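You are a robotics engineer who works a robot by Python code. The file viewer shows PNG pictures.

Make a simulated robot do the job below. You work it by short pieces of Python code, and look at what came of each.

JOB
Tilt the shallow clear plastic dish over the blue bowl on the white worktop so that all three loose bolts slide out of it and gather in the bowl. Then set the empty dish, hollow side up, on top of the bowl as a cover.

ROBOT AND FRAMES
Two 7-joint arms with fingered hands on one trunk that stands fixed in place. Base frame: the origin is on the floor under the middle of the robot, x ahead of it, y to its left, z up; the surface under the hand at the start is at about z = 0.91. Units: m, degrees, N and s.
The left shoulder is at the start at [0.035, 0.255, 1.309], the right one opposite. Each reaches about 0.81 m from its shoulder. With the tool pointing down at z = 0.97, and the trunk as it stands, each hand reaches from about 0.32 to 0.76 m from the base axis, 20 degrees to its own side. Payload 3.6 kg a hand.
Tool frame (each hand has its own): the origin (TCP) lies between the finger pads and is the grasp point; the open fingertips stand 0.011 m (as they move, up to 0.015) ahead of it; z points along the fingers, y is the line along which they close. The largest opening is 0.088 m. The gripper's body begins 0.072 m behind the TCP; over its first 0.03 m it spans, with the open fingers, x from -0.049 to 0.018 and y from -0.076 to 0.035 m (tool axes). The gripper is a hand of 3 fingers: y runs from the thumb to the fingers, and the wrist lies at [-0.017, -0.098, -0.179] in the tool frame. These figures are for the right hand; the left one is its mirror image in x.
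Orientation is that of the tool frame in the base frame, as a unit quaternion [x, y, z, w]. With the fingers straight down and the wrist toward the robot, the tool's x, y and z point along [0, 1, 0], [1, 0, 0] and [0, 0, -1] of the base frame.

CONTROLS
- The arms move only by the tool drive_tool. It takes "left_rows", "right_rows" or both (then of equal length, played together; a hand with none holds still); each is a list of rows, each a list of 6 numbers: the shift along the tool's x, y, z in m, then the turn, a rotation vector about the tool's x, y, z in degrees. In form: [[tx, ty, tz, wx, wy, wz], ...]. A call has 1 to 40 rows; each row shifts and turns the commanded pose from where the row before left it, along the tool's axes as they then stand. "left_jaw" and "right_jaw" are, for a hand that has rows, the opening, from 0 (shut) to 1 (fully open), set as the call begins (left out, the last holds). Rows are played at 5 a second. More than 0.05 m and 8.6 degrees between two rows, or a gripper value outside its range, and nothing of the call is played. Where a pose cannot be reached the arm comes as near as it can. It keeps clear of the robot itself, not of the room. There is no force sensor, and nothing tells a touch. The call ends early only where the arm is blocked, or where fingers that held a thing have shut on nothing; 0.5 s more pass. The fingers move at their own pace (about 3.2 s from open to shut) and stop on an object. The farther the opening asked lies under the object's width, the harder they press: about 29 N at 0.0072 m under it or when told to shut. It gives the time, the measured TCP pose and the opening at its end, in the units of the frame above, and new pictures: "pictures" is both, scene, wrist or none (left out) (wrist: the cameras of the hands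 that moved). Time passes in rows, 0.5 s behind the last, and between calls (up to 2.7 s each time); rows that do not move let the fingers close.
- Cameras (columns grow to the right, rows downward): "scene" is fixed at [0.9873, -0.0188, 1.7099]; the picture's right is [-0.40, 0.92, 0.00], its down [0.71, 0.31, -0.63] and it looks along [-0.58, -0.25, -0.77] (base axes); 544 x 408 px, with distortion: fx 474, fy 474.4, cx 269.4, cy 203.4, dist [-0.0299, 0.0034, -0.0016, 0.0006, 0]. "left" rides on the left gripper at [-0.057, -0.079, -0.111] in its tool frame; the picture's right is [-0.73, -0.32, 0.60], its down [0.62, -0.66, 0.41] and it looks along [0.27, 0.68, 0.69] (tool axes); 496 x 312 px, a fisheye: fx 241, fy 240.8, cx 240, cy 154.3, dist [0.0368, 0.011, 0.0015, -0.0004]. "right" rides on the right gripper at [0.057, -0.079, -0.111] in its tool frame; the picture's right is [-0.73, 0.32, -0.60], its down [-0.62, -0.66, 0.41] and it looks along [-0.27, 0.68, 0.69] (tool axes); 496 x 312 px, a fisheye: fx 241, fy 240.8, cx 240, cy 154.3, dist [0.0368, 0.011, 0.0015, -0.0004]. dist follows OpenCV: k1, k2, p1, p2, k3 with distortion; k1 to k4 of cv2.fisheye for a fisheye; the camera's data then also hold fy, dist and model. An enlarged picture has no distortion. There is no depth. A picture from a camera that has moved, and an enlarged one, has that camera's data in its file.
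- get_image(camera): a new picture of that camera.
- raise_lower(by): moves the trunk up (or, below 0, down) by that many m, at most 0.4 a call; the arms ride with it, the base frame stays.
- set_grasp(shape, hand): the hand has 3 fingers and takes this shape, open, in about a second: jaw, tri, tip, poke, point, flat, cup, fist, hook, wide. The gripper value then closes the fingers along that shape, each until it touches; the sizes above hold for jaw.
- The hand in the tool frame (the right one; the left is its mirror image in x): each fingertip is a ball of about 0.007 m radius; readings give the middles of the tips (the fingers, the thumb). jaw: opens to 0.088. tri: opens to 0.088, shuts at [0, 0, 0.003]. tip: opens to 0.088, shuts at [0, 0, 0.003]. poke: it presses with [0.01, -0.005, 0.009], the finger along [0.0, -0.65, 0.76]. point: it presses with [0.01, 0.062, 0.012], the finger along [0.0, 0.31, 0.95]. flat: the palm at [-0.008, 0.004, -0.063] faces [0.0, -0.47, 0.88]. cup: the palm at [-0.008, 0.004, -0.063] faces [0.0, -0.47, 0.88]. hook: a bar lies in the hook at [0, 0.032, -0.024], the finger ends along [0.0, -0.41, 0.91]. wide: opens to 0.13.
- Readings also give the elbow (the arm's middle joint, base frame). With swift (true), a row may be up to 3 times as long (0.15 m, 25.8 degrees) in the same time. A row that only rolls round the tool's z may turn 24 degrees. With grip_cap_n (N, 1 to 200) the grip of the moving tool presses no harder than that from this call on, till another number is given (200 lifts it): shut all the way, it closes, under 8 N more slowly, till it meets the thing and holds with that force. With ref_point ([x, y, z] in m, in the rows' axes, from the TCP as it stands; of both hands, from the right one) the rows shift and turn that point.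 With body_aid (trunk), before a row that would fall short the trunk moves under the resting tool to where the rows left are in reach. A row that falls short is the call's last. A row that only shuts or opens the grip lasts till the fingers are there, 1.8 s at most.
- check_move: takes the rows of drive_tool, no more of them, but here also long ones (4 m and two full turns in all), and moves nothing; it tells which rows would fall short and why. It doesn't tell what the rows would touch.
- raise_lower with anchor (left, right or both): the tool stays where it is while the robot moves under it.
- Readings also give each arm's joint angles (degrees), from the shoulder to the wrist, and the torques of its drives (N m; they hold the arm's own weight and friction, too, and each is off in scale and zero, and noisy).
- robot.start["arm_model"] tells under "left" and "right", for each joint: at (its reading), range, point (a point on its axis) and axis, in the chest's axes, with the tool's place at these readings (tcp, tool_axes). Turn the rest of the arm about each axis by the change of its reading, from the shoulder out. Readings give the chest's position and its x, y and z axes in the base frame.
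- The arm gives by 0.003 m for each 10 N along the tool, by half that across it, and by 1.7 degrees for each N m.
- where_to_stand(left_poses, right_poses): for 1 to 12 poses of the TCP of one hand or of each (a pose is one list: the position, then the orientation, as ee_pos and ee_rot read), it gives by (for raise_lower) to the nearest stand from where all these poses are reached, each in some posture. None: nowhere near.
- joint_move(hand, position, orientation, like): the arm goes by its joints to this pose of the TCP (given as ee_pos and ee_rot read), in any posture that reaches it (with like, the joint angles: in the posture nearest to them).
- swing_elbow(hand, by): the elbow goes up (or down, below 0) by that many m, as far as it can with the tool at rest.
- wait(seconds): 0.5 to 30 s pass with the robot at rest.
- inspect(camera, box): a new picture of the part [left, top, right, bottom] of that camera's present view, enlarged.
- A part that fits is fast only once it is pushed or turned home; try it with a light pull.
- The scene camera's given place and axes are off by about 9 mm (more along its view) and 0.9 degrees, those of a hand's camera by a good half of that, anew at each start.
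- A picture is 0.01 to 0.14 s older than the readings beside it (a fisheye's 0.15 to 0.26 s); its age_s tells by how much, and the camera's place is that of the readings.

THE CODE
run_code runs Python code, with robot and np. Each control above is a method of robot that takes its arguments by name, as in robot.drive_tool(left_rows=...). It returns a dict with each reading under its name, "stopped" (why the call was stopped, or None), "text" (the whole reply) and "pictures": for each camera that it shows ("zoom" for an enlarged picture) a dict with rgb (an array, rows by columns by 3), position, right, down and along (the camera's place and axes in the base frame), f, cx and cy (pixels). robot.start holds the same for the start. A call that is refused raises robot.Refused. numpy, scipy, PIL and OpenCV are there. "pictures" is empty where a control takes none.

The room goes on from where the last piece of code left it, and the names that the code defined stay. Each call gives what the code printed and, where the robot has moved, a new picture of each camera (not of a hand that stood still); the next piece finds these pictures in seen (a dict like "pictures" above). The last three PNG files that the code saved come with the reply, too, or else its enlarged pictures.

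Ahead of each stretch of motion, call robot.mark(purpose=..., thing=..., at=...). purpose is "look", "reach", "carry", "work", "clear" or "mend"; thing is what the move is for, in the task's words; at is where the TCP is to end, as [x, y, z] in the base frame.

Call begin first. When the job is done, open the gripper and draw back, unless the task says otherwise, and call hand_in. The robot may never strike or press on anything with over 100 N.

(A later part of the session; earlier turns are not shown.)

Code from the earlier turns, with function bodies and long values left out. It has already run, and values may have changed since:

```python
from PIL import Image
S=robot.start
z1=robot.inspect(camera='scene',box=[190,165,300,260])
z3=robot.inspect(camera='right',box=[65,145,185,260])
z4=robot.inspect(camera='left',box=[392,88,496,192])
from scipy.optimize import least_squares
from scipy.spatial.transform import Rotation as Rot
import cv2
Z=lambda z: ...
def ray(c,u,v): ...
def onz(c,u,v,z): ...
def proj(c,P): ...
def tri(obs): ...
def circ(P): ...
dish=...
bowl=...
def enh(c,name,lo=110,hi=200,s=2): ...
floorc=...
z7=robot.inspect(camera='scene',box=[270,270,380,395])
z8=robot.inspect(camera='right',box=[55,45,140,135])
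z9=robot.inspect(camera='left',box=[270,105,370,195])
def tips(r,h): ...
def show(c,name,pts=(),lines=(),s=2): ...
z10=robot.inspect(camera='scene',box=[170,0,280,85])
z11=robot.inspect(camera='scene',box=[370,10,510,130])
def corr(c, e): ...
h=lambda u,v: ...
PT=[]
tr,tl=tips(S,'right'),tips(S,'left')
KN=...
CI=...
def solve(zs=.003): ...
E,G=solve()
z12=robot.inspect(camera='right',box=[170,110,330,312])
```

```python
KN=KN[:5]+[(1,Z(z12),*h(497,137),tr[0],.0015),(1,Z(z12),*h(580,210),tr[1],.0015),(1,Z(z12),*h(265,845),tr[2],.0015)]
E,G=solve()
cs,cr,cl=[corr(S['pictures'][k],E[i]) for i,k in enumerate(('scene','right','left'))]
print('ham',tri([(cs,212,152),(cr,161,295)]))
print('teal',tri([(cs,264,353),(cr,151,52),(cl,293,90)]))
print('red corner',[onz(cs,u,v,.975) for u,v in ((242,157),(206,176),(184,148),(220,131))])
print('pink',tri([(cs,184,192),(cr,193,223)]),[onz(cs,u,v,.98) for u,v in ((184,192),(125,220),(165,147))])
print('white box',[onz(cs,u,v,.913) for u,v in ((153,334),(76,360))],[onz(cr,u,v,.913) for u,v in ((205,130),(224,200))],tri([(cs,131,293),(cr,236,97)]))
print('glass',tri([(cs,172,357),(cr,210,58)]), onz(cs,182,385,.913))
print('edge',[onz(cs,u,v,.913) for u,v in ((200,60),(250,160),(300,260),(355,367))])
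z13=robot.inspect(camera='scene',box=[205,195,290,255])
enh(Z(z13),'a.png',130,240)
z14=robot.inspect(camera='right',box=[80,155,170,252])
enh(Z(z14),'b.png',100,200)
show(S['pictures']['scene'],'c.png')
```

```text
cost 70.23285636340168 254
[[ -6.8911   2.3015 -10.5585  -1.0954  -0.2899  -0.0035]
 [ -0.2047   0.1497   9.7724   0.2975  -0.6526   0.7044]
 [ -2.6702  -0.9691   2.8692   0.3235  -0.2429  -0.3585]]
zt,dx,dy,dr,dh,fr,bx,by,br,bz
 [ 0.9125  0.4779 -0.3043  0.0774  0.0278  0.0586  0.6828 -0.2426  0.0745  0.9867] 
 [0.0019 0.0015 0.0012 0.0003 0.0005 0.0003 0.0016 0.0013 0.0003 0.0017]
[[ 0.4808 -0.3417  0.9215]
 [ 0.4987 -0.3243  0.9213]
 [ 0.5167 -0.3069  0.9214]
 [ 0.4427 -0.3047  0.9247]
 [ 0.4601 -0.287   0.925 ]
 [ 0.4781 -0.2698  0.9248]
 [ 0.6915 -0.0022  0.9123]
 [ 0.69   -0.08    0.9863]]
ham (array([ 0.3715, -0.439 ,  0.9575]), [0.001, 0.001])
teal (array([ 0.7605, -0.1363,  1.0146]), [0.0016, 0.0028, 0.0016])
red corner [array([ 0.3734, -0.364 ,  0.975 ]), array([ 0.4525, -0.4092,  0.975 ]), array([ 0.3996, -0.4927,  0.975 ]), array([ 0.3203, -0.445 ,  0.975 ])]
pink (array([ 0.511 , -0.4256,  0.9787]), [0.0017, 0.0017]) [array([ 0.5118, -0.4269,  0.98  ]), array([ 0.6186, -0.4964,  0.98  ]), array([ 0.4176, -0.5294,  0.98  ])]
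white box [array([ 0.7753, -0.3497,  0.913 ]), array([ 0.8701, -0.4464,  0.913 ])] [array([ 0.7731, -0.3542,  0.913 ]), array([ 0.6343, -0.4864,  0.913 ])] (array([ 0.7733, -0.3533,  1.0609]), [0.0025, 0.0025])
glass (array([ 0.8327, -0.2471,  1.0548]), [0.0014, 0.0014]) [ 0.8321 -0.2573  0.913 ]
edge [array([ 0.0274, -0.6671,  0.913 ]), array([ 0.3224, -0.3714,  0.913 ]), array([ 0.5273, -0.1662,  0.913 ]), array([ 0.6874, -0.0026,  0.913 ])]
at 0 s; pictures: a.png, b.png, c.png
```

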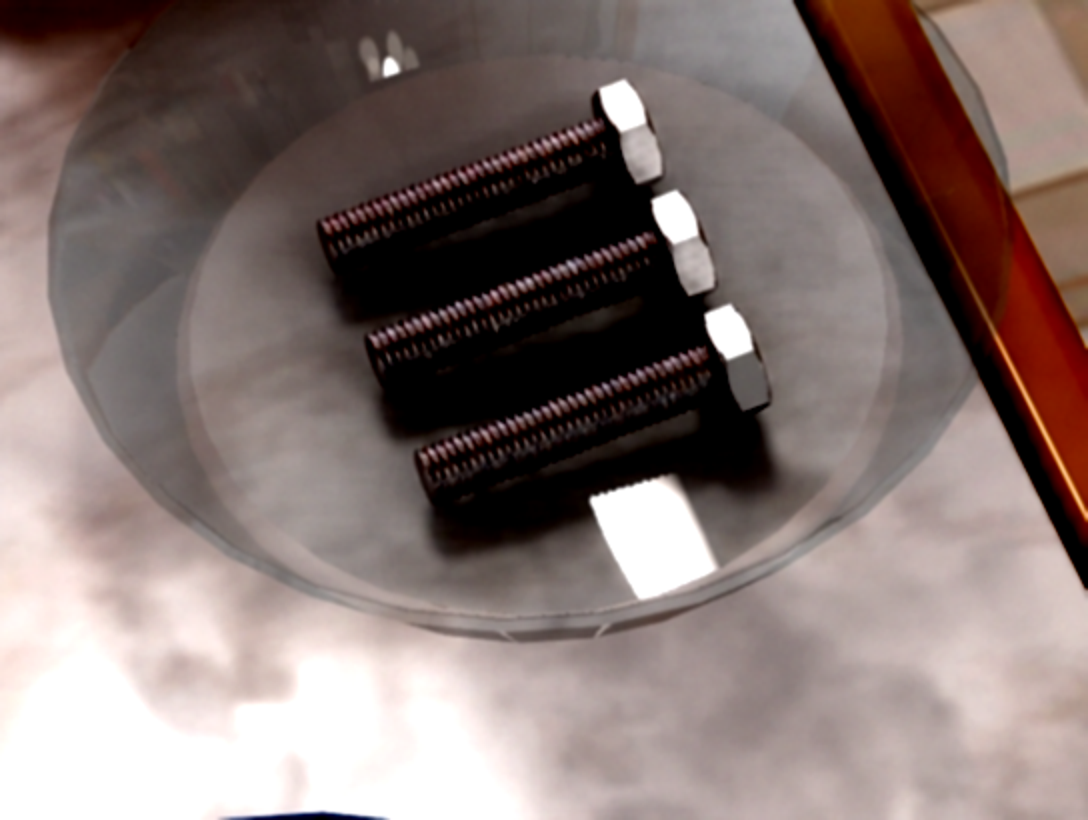

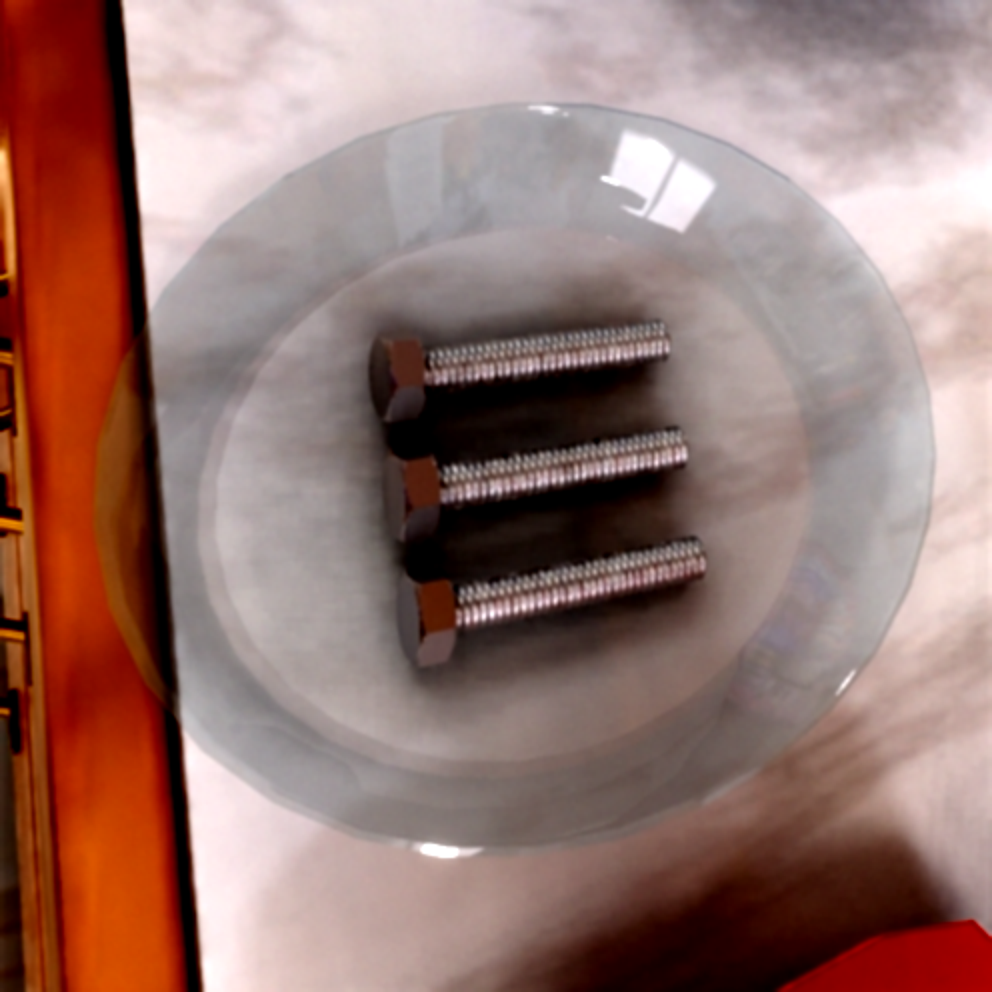

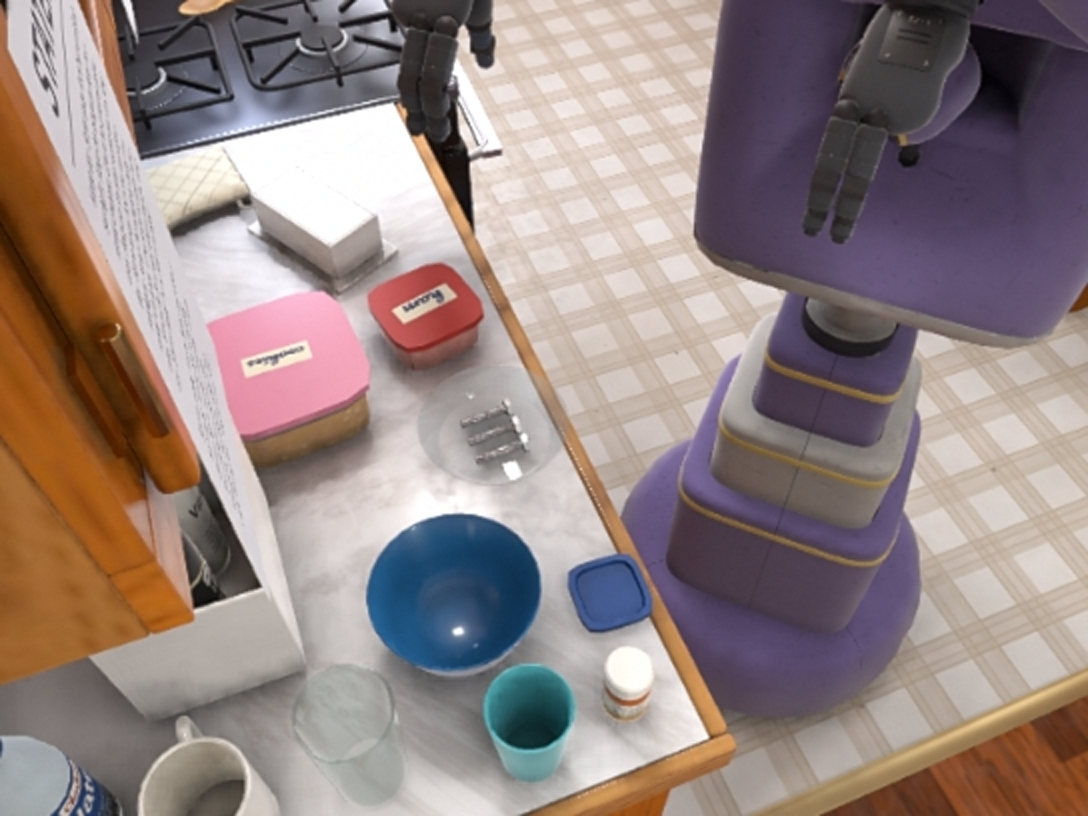

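```python
from scipy.spatial.transform import Slerp
zt,dx,dy,dr,dh,fr,bx,by,br,bz=G
def Rtool(psi,al):
    p,a=np.radians([psi,al]);u=np.array([np.cos(p),np.sin(p),0]);k=np.array([0,0,1.])
    z=u*np.cos(a)-k*np.sin(a);y=u*np.sin(a)+k*np.cos(a);return Rot.from_matrix(np.stack([np.cross(y,z),y,z],1))
def torows(p,R,poses):
    rows=[]
    for q,Q in poses:
        rows.append([float(v) for v in np.r_[R.inv().apply(q-p),(R.inv()*Q).as_rotvec(degrees=True)]]);p,R=q,Q
    return rows
AM=S['arm_model']['right'];CP=np.array(S['chest position']);CA=np.array(S['chest axes']).T
def fk(q):
    R=np.eye(3);t=np.zeros(3);pts=[]
    for i in range(7):
        p=np.array(AM['point'][i]);a=np.array(AM['axis'][i]);pts.append(CP+CA@(R@p+t))
        Ri=Rot.from_rotvec(a*np.radians(q[i]-AM['at'][i])).as_matrix();t=t+R@(p-Ri@p);R=R@Ri
    return CP+CA@(R@AM['tcp']+t),Rot.from_matrix(CA@R@np.array(AM['tool_axes']).T),np.array(pts)
RG=np.array(AM['range'])
def ik(p,R,q0):
    def f(q):
        a,B,_=fk(q);return np.r_[(a-p)*1000,(B*R.inv()).as_rotvec(degrees=True)*2,(q-q0)*.03]
    s=least_squares(f,np.clip(q0,RG[:,0]+.1,RG[:,1]-.1),bounds=(RG[:,0],RG[:,1]));return s.x,np.linalg.norm(s.fun[:6])
def seg(a,b,n):
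    sl=Slerp([0,1],Rot.concatenate([a[1],b[1]]));return [(a[0]+(b[0]-a[0])*t,sl(t)) for t in np.arange(1,n+1)/n]
P0=(np.array(S['right_ee_pos']),Rot.from_quat(S['right_ee_rot']))
Rz=lambda d:Rot.from_euler('z',d,degrees=True)
# dish frame: origin rim centre, x = from grip to centre
AL=62;gd=np.array([-(dr-.005),0,-.008]);Rg=Rtool(0,AL)
def tool_from_dish(c,D):return c+D.apply(gd),D*Rg
def pour(psi,phi,th,lip):
    d=Rz(phi).apply([1,0,0]);D=Rz(psi)*Rot.from_rotvec(np.cross([0,0,1],d)*np.radians(th));return lip-D.apply(d*dr),D
for psi0,psi,phi in ((0,0,-90),(0,10,-70),(0,0,70),(-15,0,-60)):
    g=tool_from_dish(np.array([dx,dy,zt+dh]),Rz(psi0))
    w=[(g[0]+[-.02,0,.05],g[1]),g,(g[0]+[0,0,.1],g[1])]
    dd=Rz(psi+phi).apply([1,0,0]);lip=np.array([bx,by,bz+.02])-dd*.01
    w+=[tool_from_dish(*pour(psi,phi,th,lip+[0,0,.03*(th<20)])) for th in (0,35,70,100)]
    w+=[tool_from_dish(np.array([bx,by,bz+.06]),Rz(psi)),tool_from_dish(np.array([bx,by,bz+.015]),Rz(psi))]
    print(psi0,psi,phi,robot.check_move(right_rows=torows(*P0,w))['text'])
    q=np.array(AM['at']);a=P0
    for b in w:
        for p in seg(a,b,5):q,e=ik(*p,q)
        a=b;pts=fk(q)[2];print('  ',b[0].round(3),q.round(),round(e,1),'elb',pts[3].round(2),'wr',pts[5].round(2))
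```

```text
0 0 -90 right hand would fall short: row 1 (row 1: joint 4 at its end (1 is at the shoulder); short by 0.135 m and 13.0 degrees; another posture of the arm reaches the last pose; with body_aid the robot looks for a place from which the rows are in reach)
right fingertips at the last pose, as now bent (base frame): [[0.655, -0.232, 1.017], [0.655, -0.252, 1.017], [0.564, -0.242, 0.971]]
   [ 0.385 -0.304  0.982] [  7.  73. -51. 134. -26. -56.  94.] 0.0 elb [ 0.06 -0.55  1.2 ] wr [ 0.22 -0.32  1.09]
   [ 0.405 -0.304  0.932] [  7.  65. -52. 123. -31. -51.  95.] 0.0 elb [ 0.07 -0.53  1.16] wr [ 0.24 -0.32  1.04]
   [ 0.405 -0.304  1.032] [ 14.  76. -48. 139. -14. -58.  88.] 0.0 elb [ 0.07 -0.55  1.22] wr [ 0.24 -0.32  1.14]
   [ 0.61  -0.155  1.029] [ 46.  29. -57.  96.  -3. -61.  63.] 0.0 elb [ 0.24 -0.38  1.12] wr [ 0.44 -0.17  1.14]
   [ 0.61  -0.165  1.045] [ 37.  34. -44.  96.   8. -39.  79.] 0.0 elb [ 0.21 -0.41  1.1 ] wr [ 0.44 -0.24  1.13]
   [ 0.61  -0.199  1.077] [ 30.  38. -35.  92.  25. -15.  92.] 0.0 elb [ 0.18 -0.43  1.09] wr [ 0.44 -0.31  1.1 ]
   [ 0.61  -0.238  1.084] [ 29.  40. -39.  82.  39.  10. 107.] 0.0 elb [ 0.17 -0.44  1.09] wr [ 0.44 -0.35  1.05]
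   [ 0.61  -0.243  1.039] [ 49.  44. -59.  99.   5. -53.  66.] 0.0 elb [ 0.22 -0.45  1.15] wr [ 0.44 -0.26  1.15]
   [ 0.61  -0.243  0.994] [ 45.  41. -60.  94.  -2. -48.  69.] 0.0 elb [ 0.22 -0.44  1.13] wr [ 0.44 -0.26  1.11]
0 10 -70 right hand would fall short: row 1 (row 1: joint 4 at its end (1 is at the shoulder); short by 0.135 m and 13.0 degrees; another posture of the arm reaches the last pose; with body_aid the robot looks for a place from which the rows are in reach)
right fingertips at the last pose, as now bent (base frame): [[0.654, -0.236, 1.017], [0.658, -0.256, 1.017], [0.566, -0.262, 0.971]]
   [ 0.385 -0.304  0.982] [  7.  73. -51. 134. -26. -56.  94.] 0.0 elb [ 0.06 -0.55  1.2 ] wr [ 0.22 -0.32  1.09]
   [ 0.405 -0.304  0.932] [  7.  65. -52. 123. -31. -51.  95.] 0.0 elb [ 0.07 -0.53  1.16] wr [ 0.24 -0.32  1.04]
   [ 0.405 -0.304  1.032] [ 14.  76. -48. 139. -14. -58.  88.] 0.0 elb [ 0.07 -0.55  1.22] wr [ 0.24 -0.32  1.14]
   [ 0.568 -0.179  1.029] [ 43.  41. -57. 107.   4. -52.  60.] 0.0 elb [ 0.21 -0.44  1.13] wr [ 0.4  -0.23  1.14]
   [ 0.575 -0.192  1.059] [ 48.  48. -53.  99.  47. -38.  58.] 0.0 elb [ 0.21 -0.47  1.16] wr [ 0.45 -0.3   1.17]
   [ 0.598 -0.231  1.1  ] [ 48.  45. -41.  78.  99. -44.  32.] 0.0 elb [ 0.22 -0.46  1.16] wr [ 0.5  -0.39  1.18]
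   [ 0.624 -0.277  1.109] [ 52.  35. -31.  47. 121. -64.  24.] 0.0 elb [ 0.25 -0.42  1.16] wr [ 0.54 -0.46  1.13]
   [ 0.611 -0.255  1.039] [ 38.  42. -41.  97.  18. -42.  38.] 0.0 elb [ 0.2  -0.45  1.12] wr [ 0.45 -0.3   1.15]
   [ 0.611 -0.255  0.994] [ 35.  39. -41.  91.  14. -36.  39.] 0.0 elb [ 0.19 -0.44  1.1 ] wr [ 0.45 -0.3   1.11]
0 0 70 right hand would fall short: row 1 (row 1: joint 4 at its end (1 is at the shoulder); short by 0.135 m and 13.0 degrees; another posture of the arm reaches the last pose; with body_aid the robot looks for a place from which the rows are in reach)
right fingertips at the last pose, as now bent (base frame): [[0.656, -0.232, 1.017], [0.656, -0.252, 1.017], [0.565, -0.242, 0.971]]
   [ 0.385 -0.304  0.982] [  7.  73. -51. 134. -26. -56.  94.] 0.0 elb [ 0.06 -0.55  1.2 ] wr [ 0.22 -0.32  1.09]
   [ 0.405 -0.304  0.932] [  7.  65. -52. 123. -31. -51.  95.] 0.0 elb [ 0.07 -0.53  1.16] wr [ 0.24 -0.32  1.04]
   [ 0.405 -0.304  1.032] [ 14.  76. -48. 139. -14. -58.  88.] 0.0 elb [ 0.07 -0.55  1.22] wr [ 0.24 -0.32  1.14]
   [ 0.58  -0.325  1.029] [ 40.  56. -52. 103.   8. -43.  64.] 0.0 elb [ 0.17 -0.5   1.16] wr [ 0.41 -0.34  1.14]
   [ 0.585 -0.312  1.059] [ 57.  46. -64. 102.  11. -75.  36.] 0.0 elb [ 0.24 -0.46  1.18] wr [ 0.44 -0.26  1.19]
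   [ 0.601 -0.269  1.1  ] [ 71.  27. -77.  88.   7. -97.  13.] 0.0 elb [ 0.31 -0.37  1.21] wr [ 0.48 -0.14  1.21]
   [ 0.619 -0.219  1.109] [  76.    8.  -90.   63.    2. -102.   -5.] 0.0 elb [ 0.33 -0.27  1.22] wr [ 0.52 -0.05  1.16]
   [ 0.61  -0.243  1.039] [ 44.  41. -51.  99.   5. -53.  59.] 0.0 elb [ 0.21 -0.44  1.13] wr [ 0.44 -0.26  1.15]
   [ 0.61  -0.243  0.994] [ 40.  39. -52.  94.  -1. -48.  62.] 0.0 elb [ 0.21 -0.43  1.11] wr [ 0.44 -0.26  1.11]
-15 0 -60 right hand would fall short: row 1, 2 (row 1: joint 4 at its end (1 is at the shoulder); short by 0.175 m and 19.0 degrees; another posture of the arm reaches the last pose; with body_aid the robot looks for a place from which the rows are in reach)
right fingertips at the last pose, as now bent (base frame): [[0.656, -0.231, 1.017], [0.656, -0.251, 1.017], [0.564, -0.241, 0.971]]
   [ 0.388 -0.286  0.982] [  6.  57. -48. 135. -27. -78.  85.] 0.0 elb [ 0.07 -0.5   1.12] wr [ 0.22 -0.26  1.09]
   [ 0.408 -0.286  0.932] [  7.  52. -50. 124. -31. -71.  88.] 0.0 elb [ 0.07 -0.49  1.1 ] wr [ 0.24 -0.26  1.04]
   [ 0.408 -0.286  1.032] [ 13.  57. -44. 140. -17. -82.  79.] 0.0 elb [ 0.09 -0.51  1.13] wr [ 0.24 -0.26  1.14]
   [ 0.567 -0.167  1.029] [ 38.  33. -52. 107.  -6. -65.  61.] 0.0 elb [ 0.21 -0.4   1.1 ] wr [ 0.4  -0.18  1.14]
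   [ 0.575 -0.181  1.065] [ 42.  37. -39. 102.  35. -59.  61.] 0.0 elb [ 0.22 -0.43  1.12] wr [ 0.44 -0.26  1.2 ]
   [ 0.6   -0.225  1.111] [ 46.  37. -27.  81.  76. -61.  48.] 0.0 elb [ 0.23 -0.43  1.14] wr [ 0.51 -0.37  1.22]
   [ 0.629 -0.276  1.12 ] [ 55.  29. -18.  45.  97. -75.  36.] 0.0 elb [ 0.27 -0.4   1.16] wr [ 0.56 -0.46  1.17]
   [ 0.61  -0.243  1.039] [ 36.  34. -37.  99.   4. -54.  46.] 0.0 elb [ 0.2  -0.41  1.1 ] wr [ 0.44 -0.26  1.15]
   [ 0.61  -0.243  0.994] [ 32.  32. -38.  94.  -1. -48.  49.] 0.0 elb [ 0.19 -0.4   1.08] wr [ 0.44 -0.26  1.11]
at 0 s; pictures: scene
```

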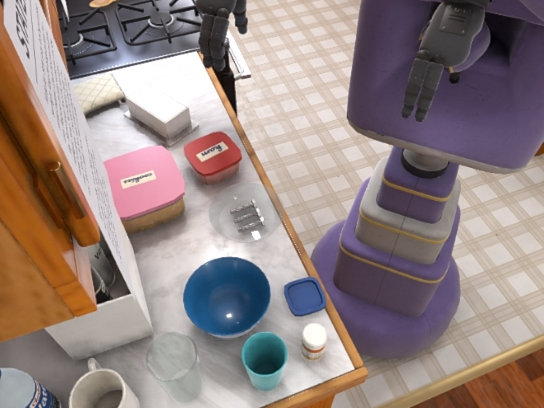

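```python
def ease(n): 
    t=np.arange(1,n+1)/n;return .3*t+.7*(3*t*t-2*t**3)
def bez(ps,t):
    ps=[np.array(p,float) for p in ps]
    while len(ps)>1:ps=[a+(b-a)*t for a,b in zip(ps,ps[1:])]
    return ps[0]
def arc(a,b,mid,n,pw=1):
    sl=Slerp([0,1],Rot.concatenate([a[1],b[1]]));return [(bez([a[0],*mid,b[0]],t),sl(min(t,1)**pw)) for t in ease(n)]
for psi0 in (0,-5,-10):
  g=tool_from_dish(np.array([dx,dy,zt+dh]),Rz(psi0));pre=(g[0]-g[1].apply([0,0,.04]),g[1])
  for mx,pw in ((.40,2),(.44,1.5),(.48,1.5)):
    w=arc(P0,pre,[[mx,-.32,1.1]],12,pw)+seg(pre,g,2)+[(g[0]+[0,0,.03],g[1]),(g[0]+[.03,0.02,.11],g[1])]
    print(psi0,mx,pw,robot.check_move(right_rows=torows(*P0,w))['text'].split('\n')[0])
```

```text
0 0.4 2 every row is in reach
0 0.44 1.5 every row is in reach
0 0.48 1.5 every row is in reach
-5 0.4 2 every row is in reach
-5 0.44 1.5 every row is in reach
-5 0.48 1.5 every row is in reach
-10 0.4 2 every row is in reach
-10 0.44 1.5 every row is in reach
-10 0.48 1.5 every row is in reach
at 0 s; pictures: scene
```

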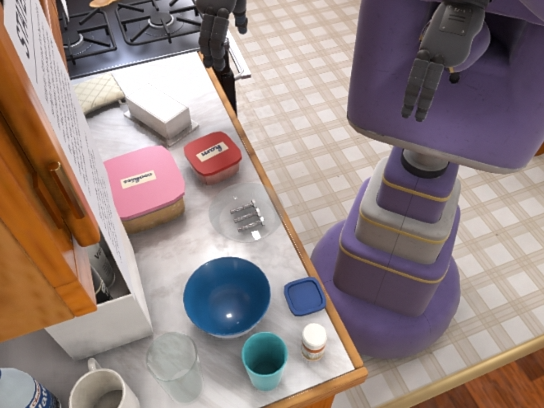

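```python
psi0=-5
g=tool_from_dish(np.array([dx,dy,zt+dh]),Rz(psi0));pre=(g[0]-g[1].apply([0,0,.04]),g[1])
w=arc(P0,pre,[[.41,-.315,1.1]],14,1.7)
print(robot.check_move(right_rows=torows(*P0,w))['text'])
robot.mark(purpose='reach',thing='clear plastic dish',at=[float(v) for v in g[0]])
r=robot.drive_tool(right_rows=torows(*P0,w),right_jaw=.2)
CMD=w[-1];print(r['text'],CMD[0],CMD[1].as_quat())
```

```text
every row is in reach
right fingertips at the last pose, as now bent (base frame): [[0.433, -0.289, 0.991], [0.431, -0.309, 0.991], [0.342, -0.291, 0.945]]
time_s: 4.1
left_ee_pos: [0.412, -0.0421, 1.2836]
left_ee_rot: [0.706, 0.708, 0.0, -0.002]
left_opening: 0.0877
left_shape: jaw
left_fingertips: [[-0.0102, 0.0509, 0.0031], [0.0103, 0.0512, 0.0024], [0.0002, -0.0512, 0.0014]]
left_joint angles: [97.9, 2.3, -66.4, 102.6, 61.0, -115.4, 87.0]
left_joint torques: [13.41, 0.42, 3.54, -1.35, -0.41, 0.01, 0.15]
left_elbow: [0.3467, 0.2409, 1.3495]
right_ee_pos: [0.3857, -0.2961, 0.9705]
right_ee_rot: [0.715, 0.657, 0.162, 0.176]
right_opening: 0.0192
right_shape: jaw
right_fingertips: [[0.0102, 0.0156, 0.0032], [-0.0091, 0.0159, 0.0029], [-0.0003, -0.0164, 0.0027]]
right_joint angles: [-0.7, 63.7, -42.7, 134.0, -27.1, -61.9, 86.7]
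right_joint torques: [2.75, 5.97, 3.42, 3.27, -0.77, 0.01, 0.12]
right_elbow: [0.0478, -0.5285, 1.1525]
right joints allow a turn about the tool's z of: [110.0, -60.0]
trunk travel left (down, up): [-0.451, 0.307]
chest position: [0.0173, -0.0008, 1.3086]
chest axes: [[0.9991, 0.0, -0.042], [0.0, 1.0, 0.0011], [0.042, -0.0011, 0.9991]] [ 0.3871 -0.2963  0.9676] [0.7154 0.6555 0.1634 0.1784]
at 4 s; pictures: scene, right
```

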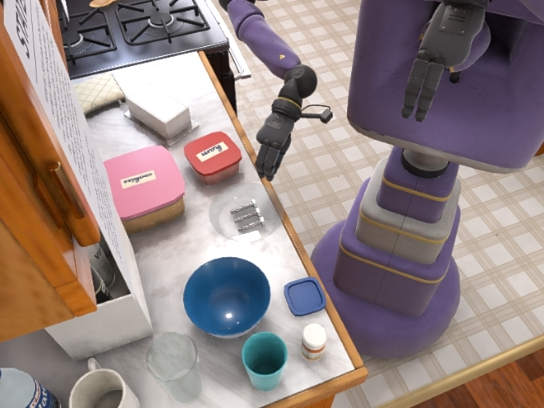

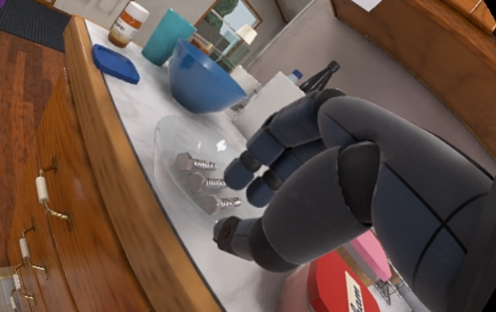

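```python
def ring(c,R,D=None,n=72):
    a=np.linspace(0,2*np.pi,n+1);P=np.c_[R*np.cos(a),R*np.sin(a),0*a]
    return np.array(c)+(P if D is None else D.apply(P))
y1=robot.inspect(camera='right',box=[140,100,270,245])
y2=robot.inspect(camera='right',box=[70,0,260,125])
y3=robot.inspect(camera='scene',box=[215,120,320,215])
print(y1.keys(), y1['text'])
L=[ring([dx,dy,zt+dh],dr),ring([dx,dy,zt],fr),ring([bx,by,bz],br)]
show(corr(Z(y1),E[1]),'a.png',tips(r,'right'),L);show(corr(Z(y2),E[1]),'b.png',[[.6915,-.0022,.9123],[.69,-.08,.9863]],L);show(corr(Z(y3),E[0]),'c.png',tips(r,'right'),L)
print(Z(y1)['position'],np.array(r['right_ee_pos'])+Rot.from_quat(r['right_ee_rot']).apply([.057,-.079,-.111]), Rot.from_quat(S['right_ee_rot']).inv().apply(S['pictures']['right']['position']-P0[0]))
```

```text
dict_keys(['stopped', 'text', '3.13 times; it has an f, cx and cy of its own', 'pictures']) 3.13 times; it has an f, cx and cy of its own
[ 0.2699 -0.2284  1.0335] [ 0.2694 -0.2291  1.0321] [ 0.0565 -0.0788 -0.1123]
at 4 s; pictures: a.png, b.png, c.png
```

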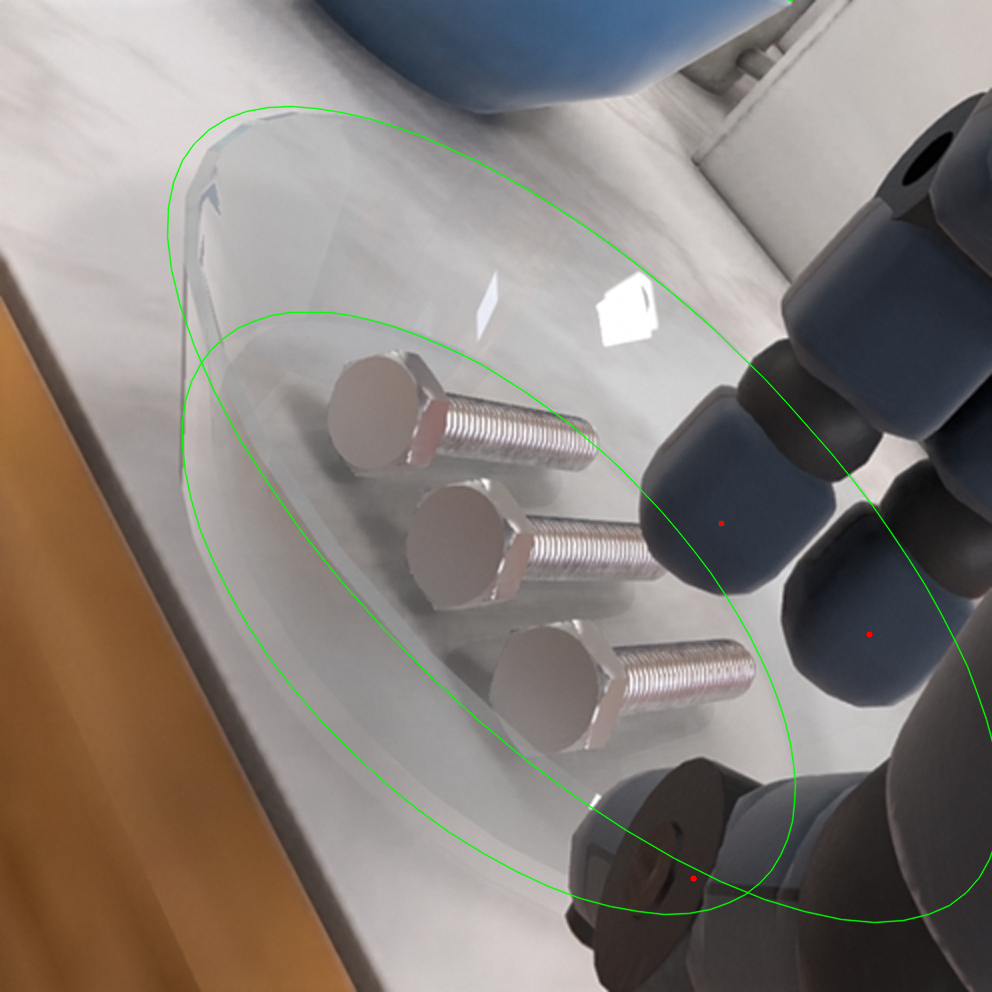

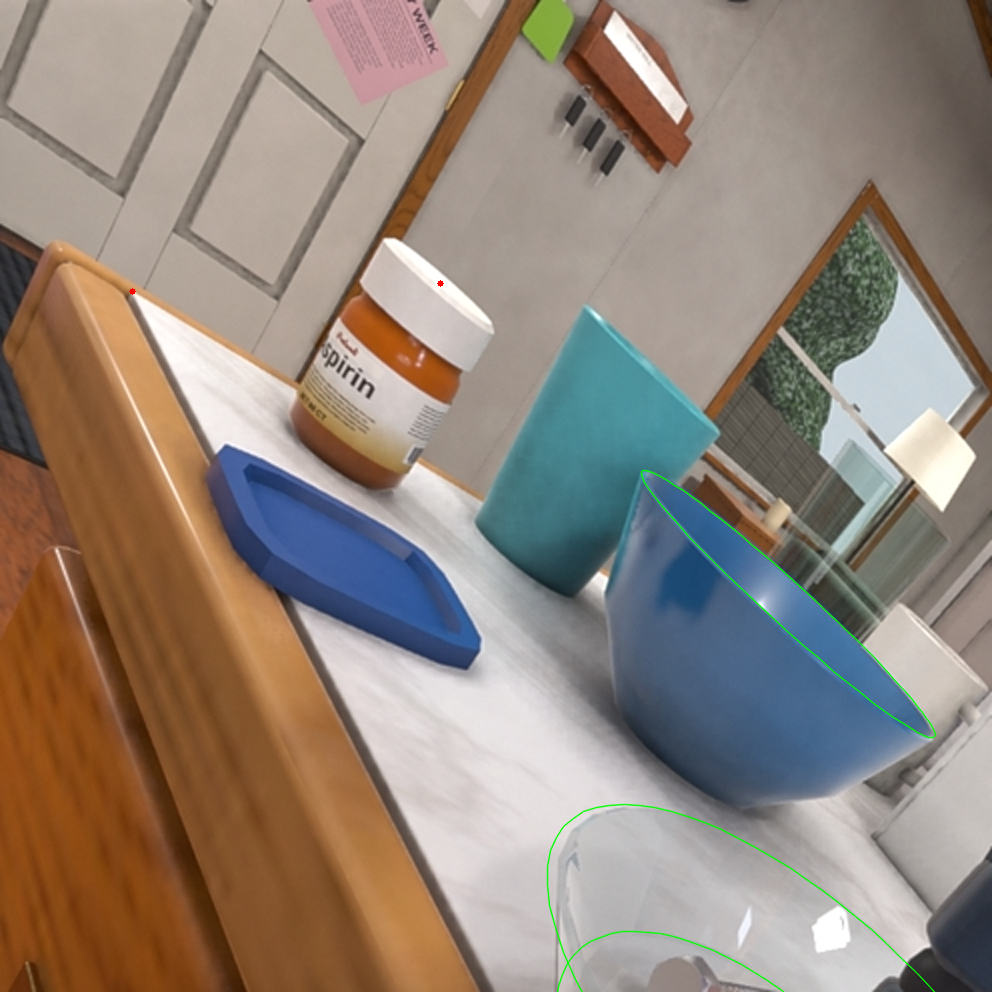

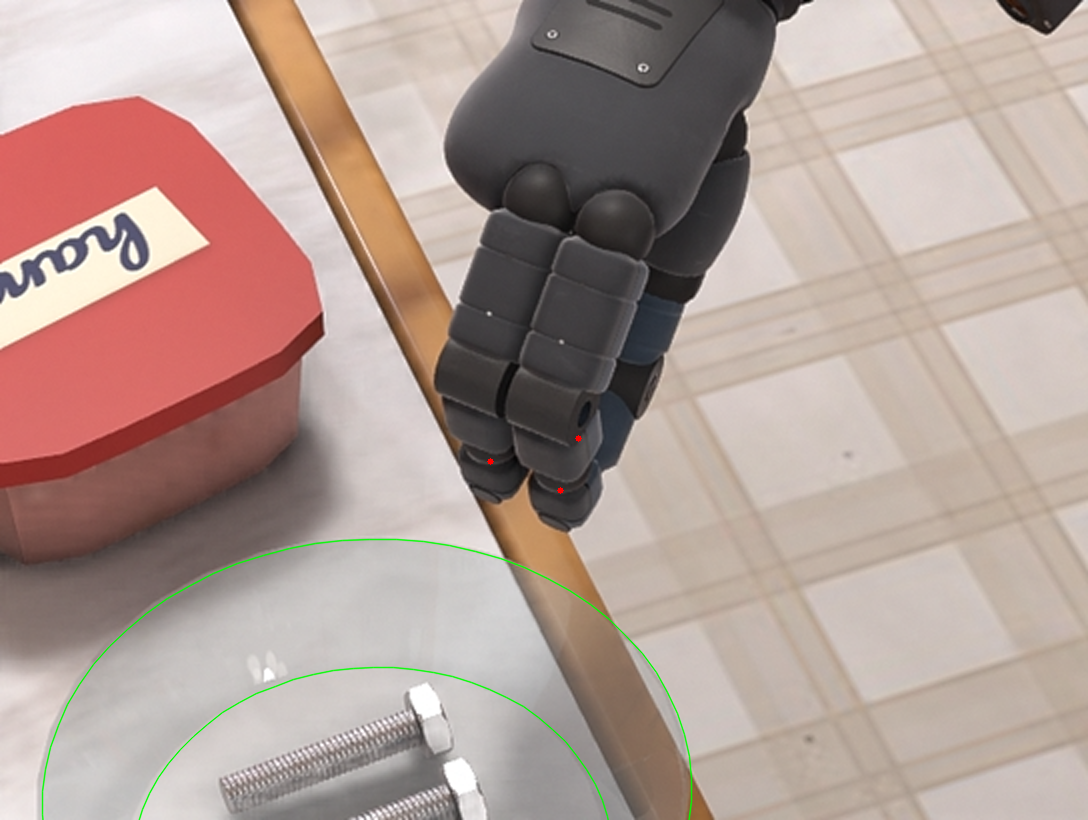

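```python
y4=robot.inspect(camera='right',box=[142,105,205,190])
enh(Z(y1),'a.png',130,210);enh(Z(y4),'b.png',140,215)
print(Z(y4)['position'],seen['right']['position'])
```

```text
[ 0.2699 -0.2284  1.0335] [ 0.2699 -0.2284  1.0335]
at 4 s; pictures: a.png, b.png
```

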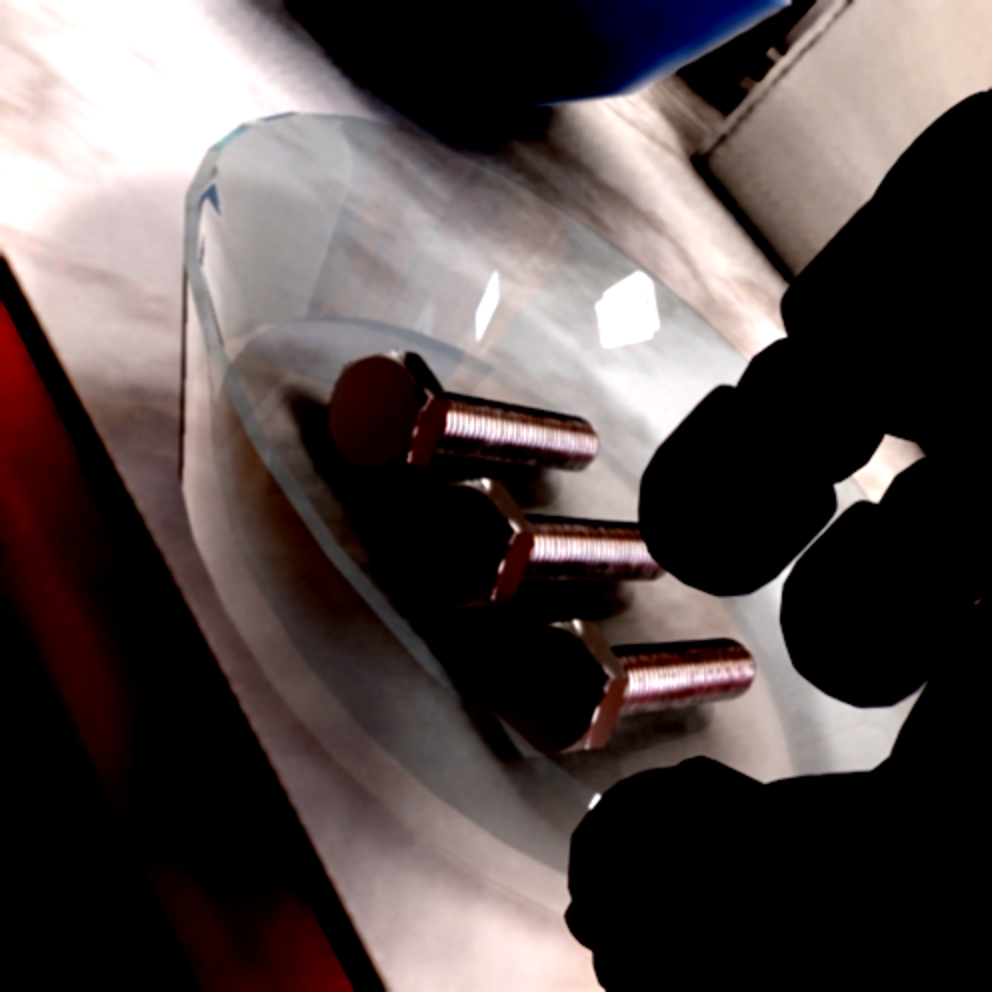

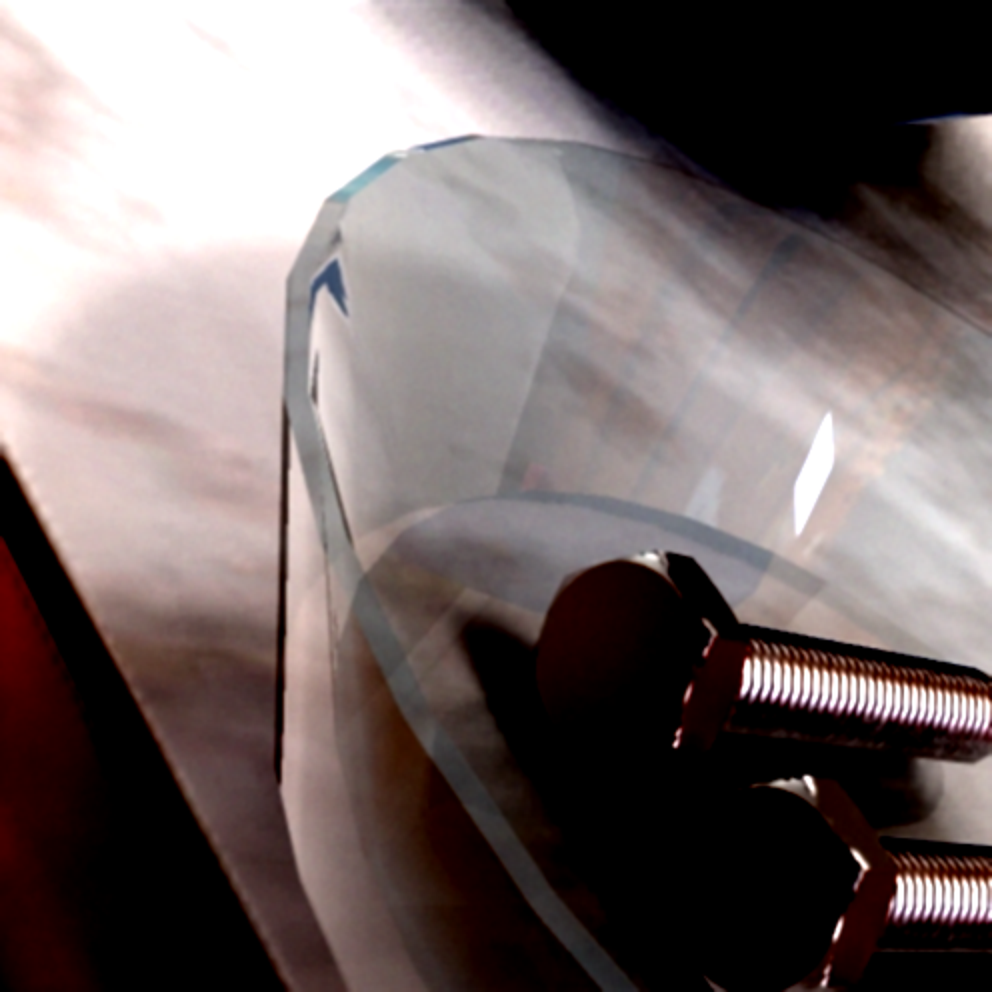

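```python
H=lambda L:[h(*p) for p in L]
CI2=CI+[('dish',1,Z(y1),H([(186,200),(208,150),(245,124),(295,111),(380,122),(600,238),(700,315),(186,270),(215,370),(262,465),(325,555),(420,665),(515,755)])),
('floor',1,Z(y1),H([(228,370),(265,328),(320,317),(385,324),(460,350),(215,440),(228,520),(265,595),(320,675),(400,760),(490,830),(560,870),(795,760)])),
('bot',1,Z(y1),H([(181,485),(193,545),(228,615),(280,695),(360,782),(460,860),(560,912)])),
('bowl',1,Z(y2),H([(641,470),(936,737)]))]
PT[6].append((1,Z(y2),*h(132,292)));PT[7].append((1,Z(y2),*h(440,283)))
PT[2].append((1,Z(y1),*h(582,444)));PT[0].append((1,Z(y1),*h(730,668)))
t1=tips(r,'right')
KN2=KN+[(1,Z(y1),*h(725,508),t1[0],.0015),(1,Z(y1),*h(872,620),t1[1],.0015),(1,Z(y1),*h(670,868),t1[2],.002),(0,Z(y3),*h(566,492),t1[0],.0015),(0,Z(y3),*h(494,464),t1[1],.0015)]
def solve2():
    def res(x):
        E=x[:18].reshape(3,6);zt,dx,dy,dr,dh,fr,bx,by,br,bz,ft,orr=x[18:30];P=x[30:].reshape(-1,3);r=[]
        for i,(sp,sr) in enumerate(((.009,.9),(.005,.5),(.005,.5))): r+=list(E[i,:3]/sp)+list(E[i,3:]/np.radians(sr))
        r.append((zt-.91)/.003)
        def rr(i,c,u,v,p,s):
            o,d=ray(corr(c,E[i]),u,v);return list(np.cross(p-o,d)/s)
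        for k,obs in enumerate(PT):
            for o in obs:r+=rr(*o,P[k],.001 if k<6 else .0005)
        r.append((P[6,2]-zt)/.0005)
        for o in KN2:r+=rr(*o)
        for n,i,c,pts in CI2:
            cx,cy,R,z={'dish':(dx,dy,dr,zt+dh),'floor':(dx,dy,fr,zt+ft),'bot':(dx,dy,orr,zt),'bowl':(bx,by,br,bz)}[n];cc=corr(c,E[i])
            r+=[(np.linalg.norm(onz(cc,u,v,z)[:2]-[cx,cy])-R)/.001 for u,v in pts]
        return np.array(r)
    x0=np.r_[E.ravel(),G,.003,.06,np.concatenate([tri([o[1:] for o in obs])[0] for obs in PT])]
    s=least_squares(res,x0,x_scale=.01);sd=np.sqrt(np.diag(np.linalg.inv(s.jac.T@s.jac)))
    E_=s.x[:18].reshape(3,6);print('cost',s.cost,len(s.fun));print(np.c_[E_[:,:3]*1000,np.degrees(E_[:,3:])]);print('zt,dx,dy,dr,dh,fr,bx,by,br,bz,ft,orr\n',s.x[18:30],'\n',sd[18:30])
    return E_,s.x[18:30]
E2,G2=solve2()
zt,dx,dy,dr,dh,fr,bx,by,br,bz,ft,orr=G2
print('slope',np.degrees(np.arctan2(dh,dr-orr)))
L=[ring([dx,dy,zt+dh],dr),ring([dx,dy,zt+dh],dr-.0025),ring([dx,dy,zt],orr),ring([bx,by,bz],br)]
show(corr(Z(y1),E2[1]),'a.png',t1,L)
```

```text
cost 94.94529256885343 316
[[-3.521   3.5422 -9.6988 -0.9735 -0.5818  0.0774]
 [-1.1194  0.2165  8.9153  0.2325 -0.3979  0.4375]
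 [-0.6338 -0.4681  2.4373  0.2846 -0.2281 -0.6253]]
zt,dx,dy,dr,dh,fr,bx,by,br,bz,ft,orr
 [ 0.9105  0.4775 -0.3064  0.0776  0.0295  0.0581  0.6822 -0.244   0.0746  0.9863  0.0037  0.0601] 
 [0.0009 0.0007 0.0006 0.0002 0.0008 0.0002 0.0007 0.0009 0.0002 0.0007 0.0008 0.001 ]
slope 59.404722712804784
at 4 s; pictures: a.png
```

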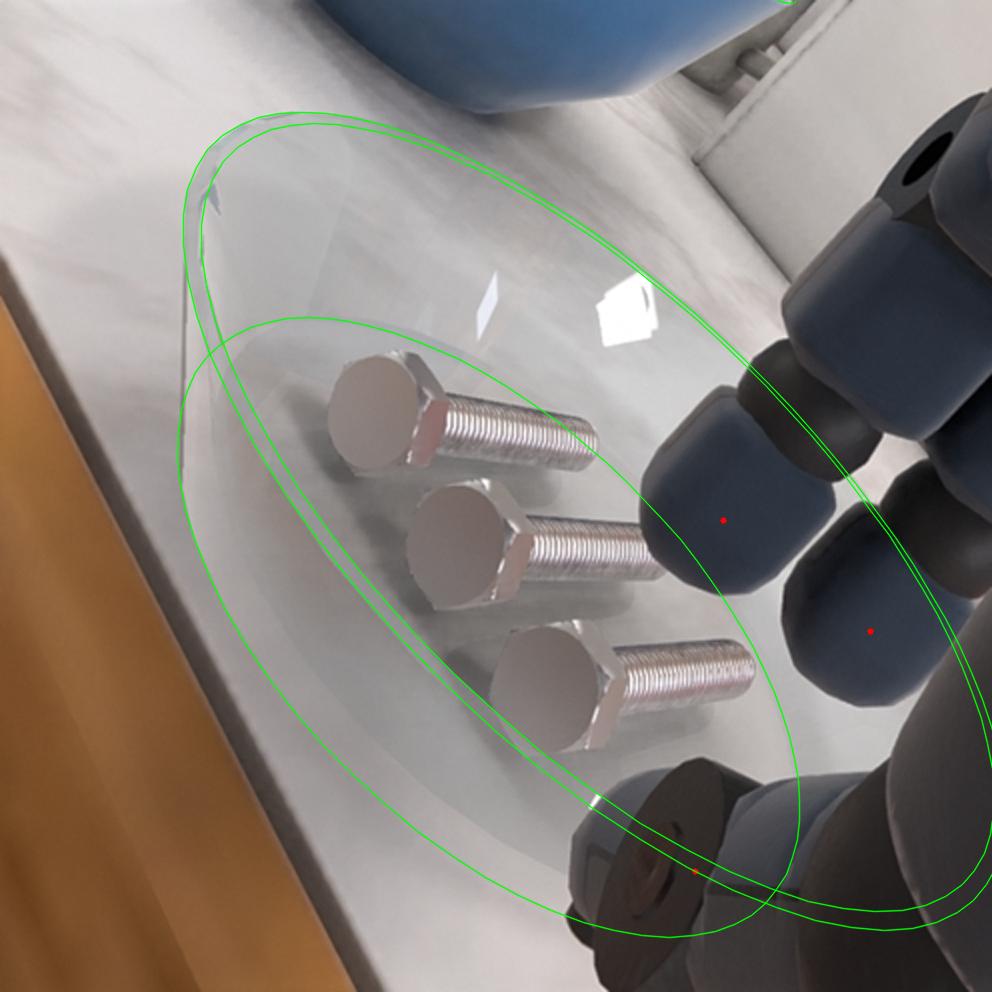

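```python
pose=lambda r:(np.array(r['right_ee_pos']),Rot.from_quat(r['right_ee_rot']))
def brief(r):print({k:r[k] for k in ('stopped','time_s','right_ee_pos','right_ee_rot','right_opening','right_fingertips','right_joint angles','right_joint torques')})
AL=58;Rg=Rtool(0,AL);gd=np.array([-.0724,0,-.0065])
g=tool_from_dish(np.array([dx,dy,zt+dh]),Rz(psi0))
cur=pose(r)
w=arc(cur,g,[],5)
print(robot.check_move(right_rows=torows(*cur,w))['text'])
r=robot.drive_tool(right_rows=torows(*cur,w));brief(r);print(g[0],g[1].as_quat())
y1=robot.inspect(camera='right',box=[150,110,300,275]);y3=robot.inspect(camera='scene',box=[205,150,305,245])
show(corr(Z(y1),E2[1]),'a.png',tips(r,'right'),L);show(corr(Z(y3),E2[0]),'b.png',tips(r,'right'),L[:1])
```

```text
every row is in reach
right fingertips at the last pose, as now bent (base frame): [[0.422, -0.29, 0.939], [0.42, -0.31, 0.939], [0.392, -0.298, 0.922]]
{'stopped': None, 'time_s': 5.4, 'right_ee_pos': [0.4058, -0.298, 0.9332], 'right_ee_rot': [0.709, 0.648, 0.188, 0.205], 'right_opening': 0.0192, 'right_fingertips': [[0.0102, 0.0156, 0.0032], [-0.0091, 0.0159, 0.0029], [-0.0003, -0.0164, 0.0027]], 'right_joint angles': [-2.0, 57.2, -43.2, 123.5, -38.7, -55.5, 91.9], 'right_joint torques': [3.36, 5.97, 3.28, 3.14, -0.7, 0.05, 0.12]}
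[ 0.4053 -0.3001  0.9336] [0.7087 0.6494 0.1862 0.2032]
at 5 s; pictures: scene, right, a.png, b.png
```

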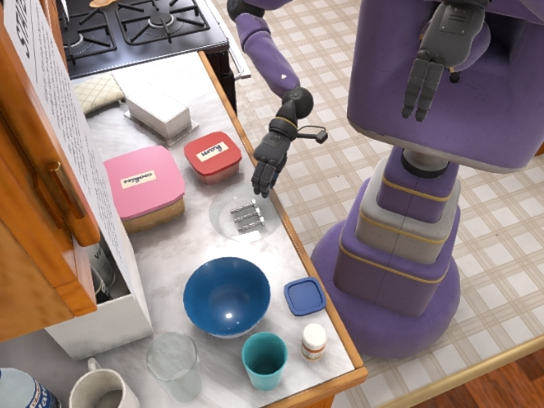

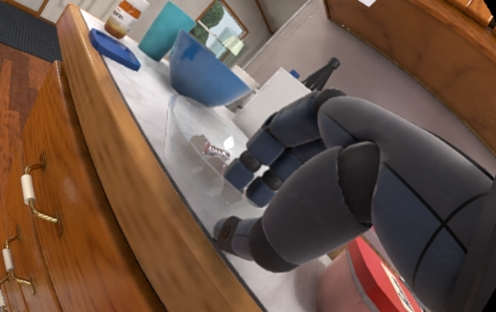

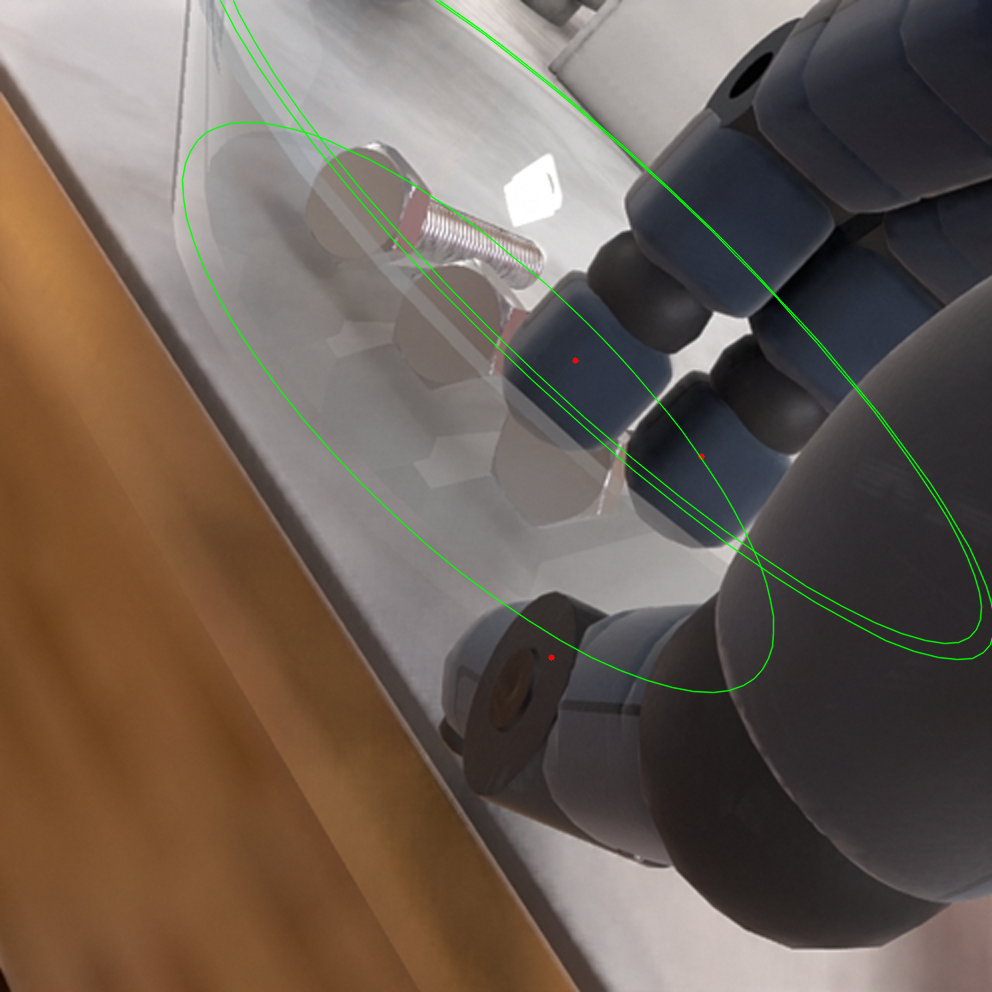

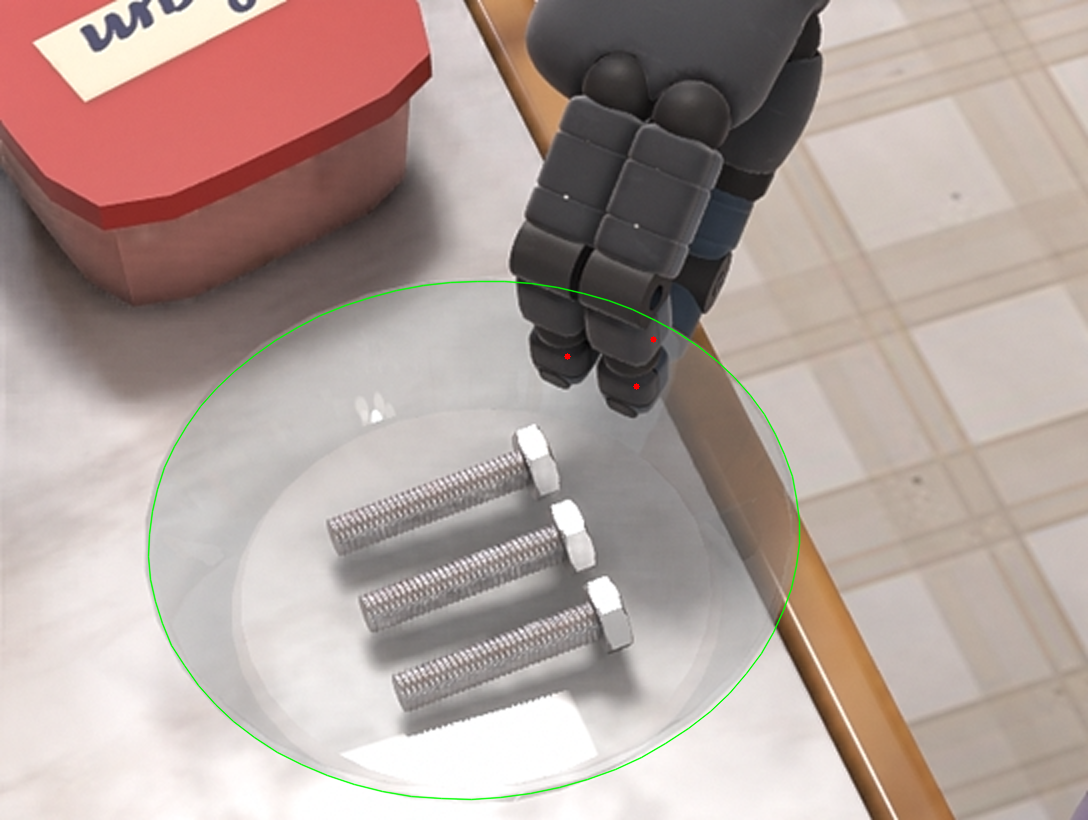

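```python
r=robot.drive_tool(right_rows=[[-.0005,0,.0005],[-.0005,0,.001]]+[[0]*6]*3,right_jaw=0);brief(r)
y1=robot.inspect(camera='right',box=[140,80,290,245]);y3=robot.inspect(camera='scene',box=[205,150,305,245])
show(corr(Z(y1),E2[1]),'a.png',tips(r,'right'),L);show(corr(Z(y3),E2[0]),'b.png',tips(r,'right'),L[:1])
```

```text
Traceback (most recent call last):
  File "code16", line 1, in <module>
    r=robot.drive_tool(right_rows=[[-.0005,0,.0005],[-.0005,0,.001]]+[[0]*6]*3,right_jaw=0);brief(r)
Refused: a row must be a list of 6 entries
at 5 s; pictures: none, as the robot has not moved
```

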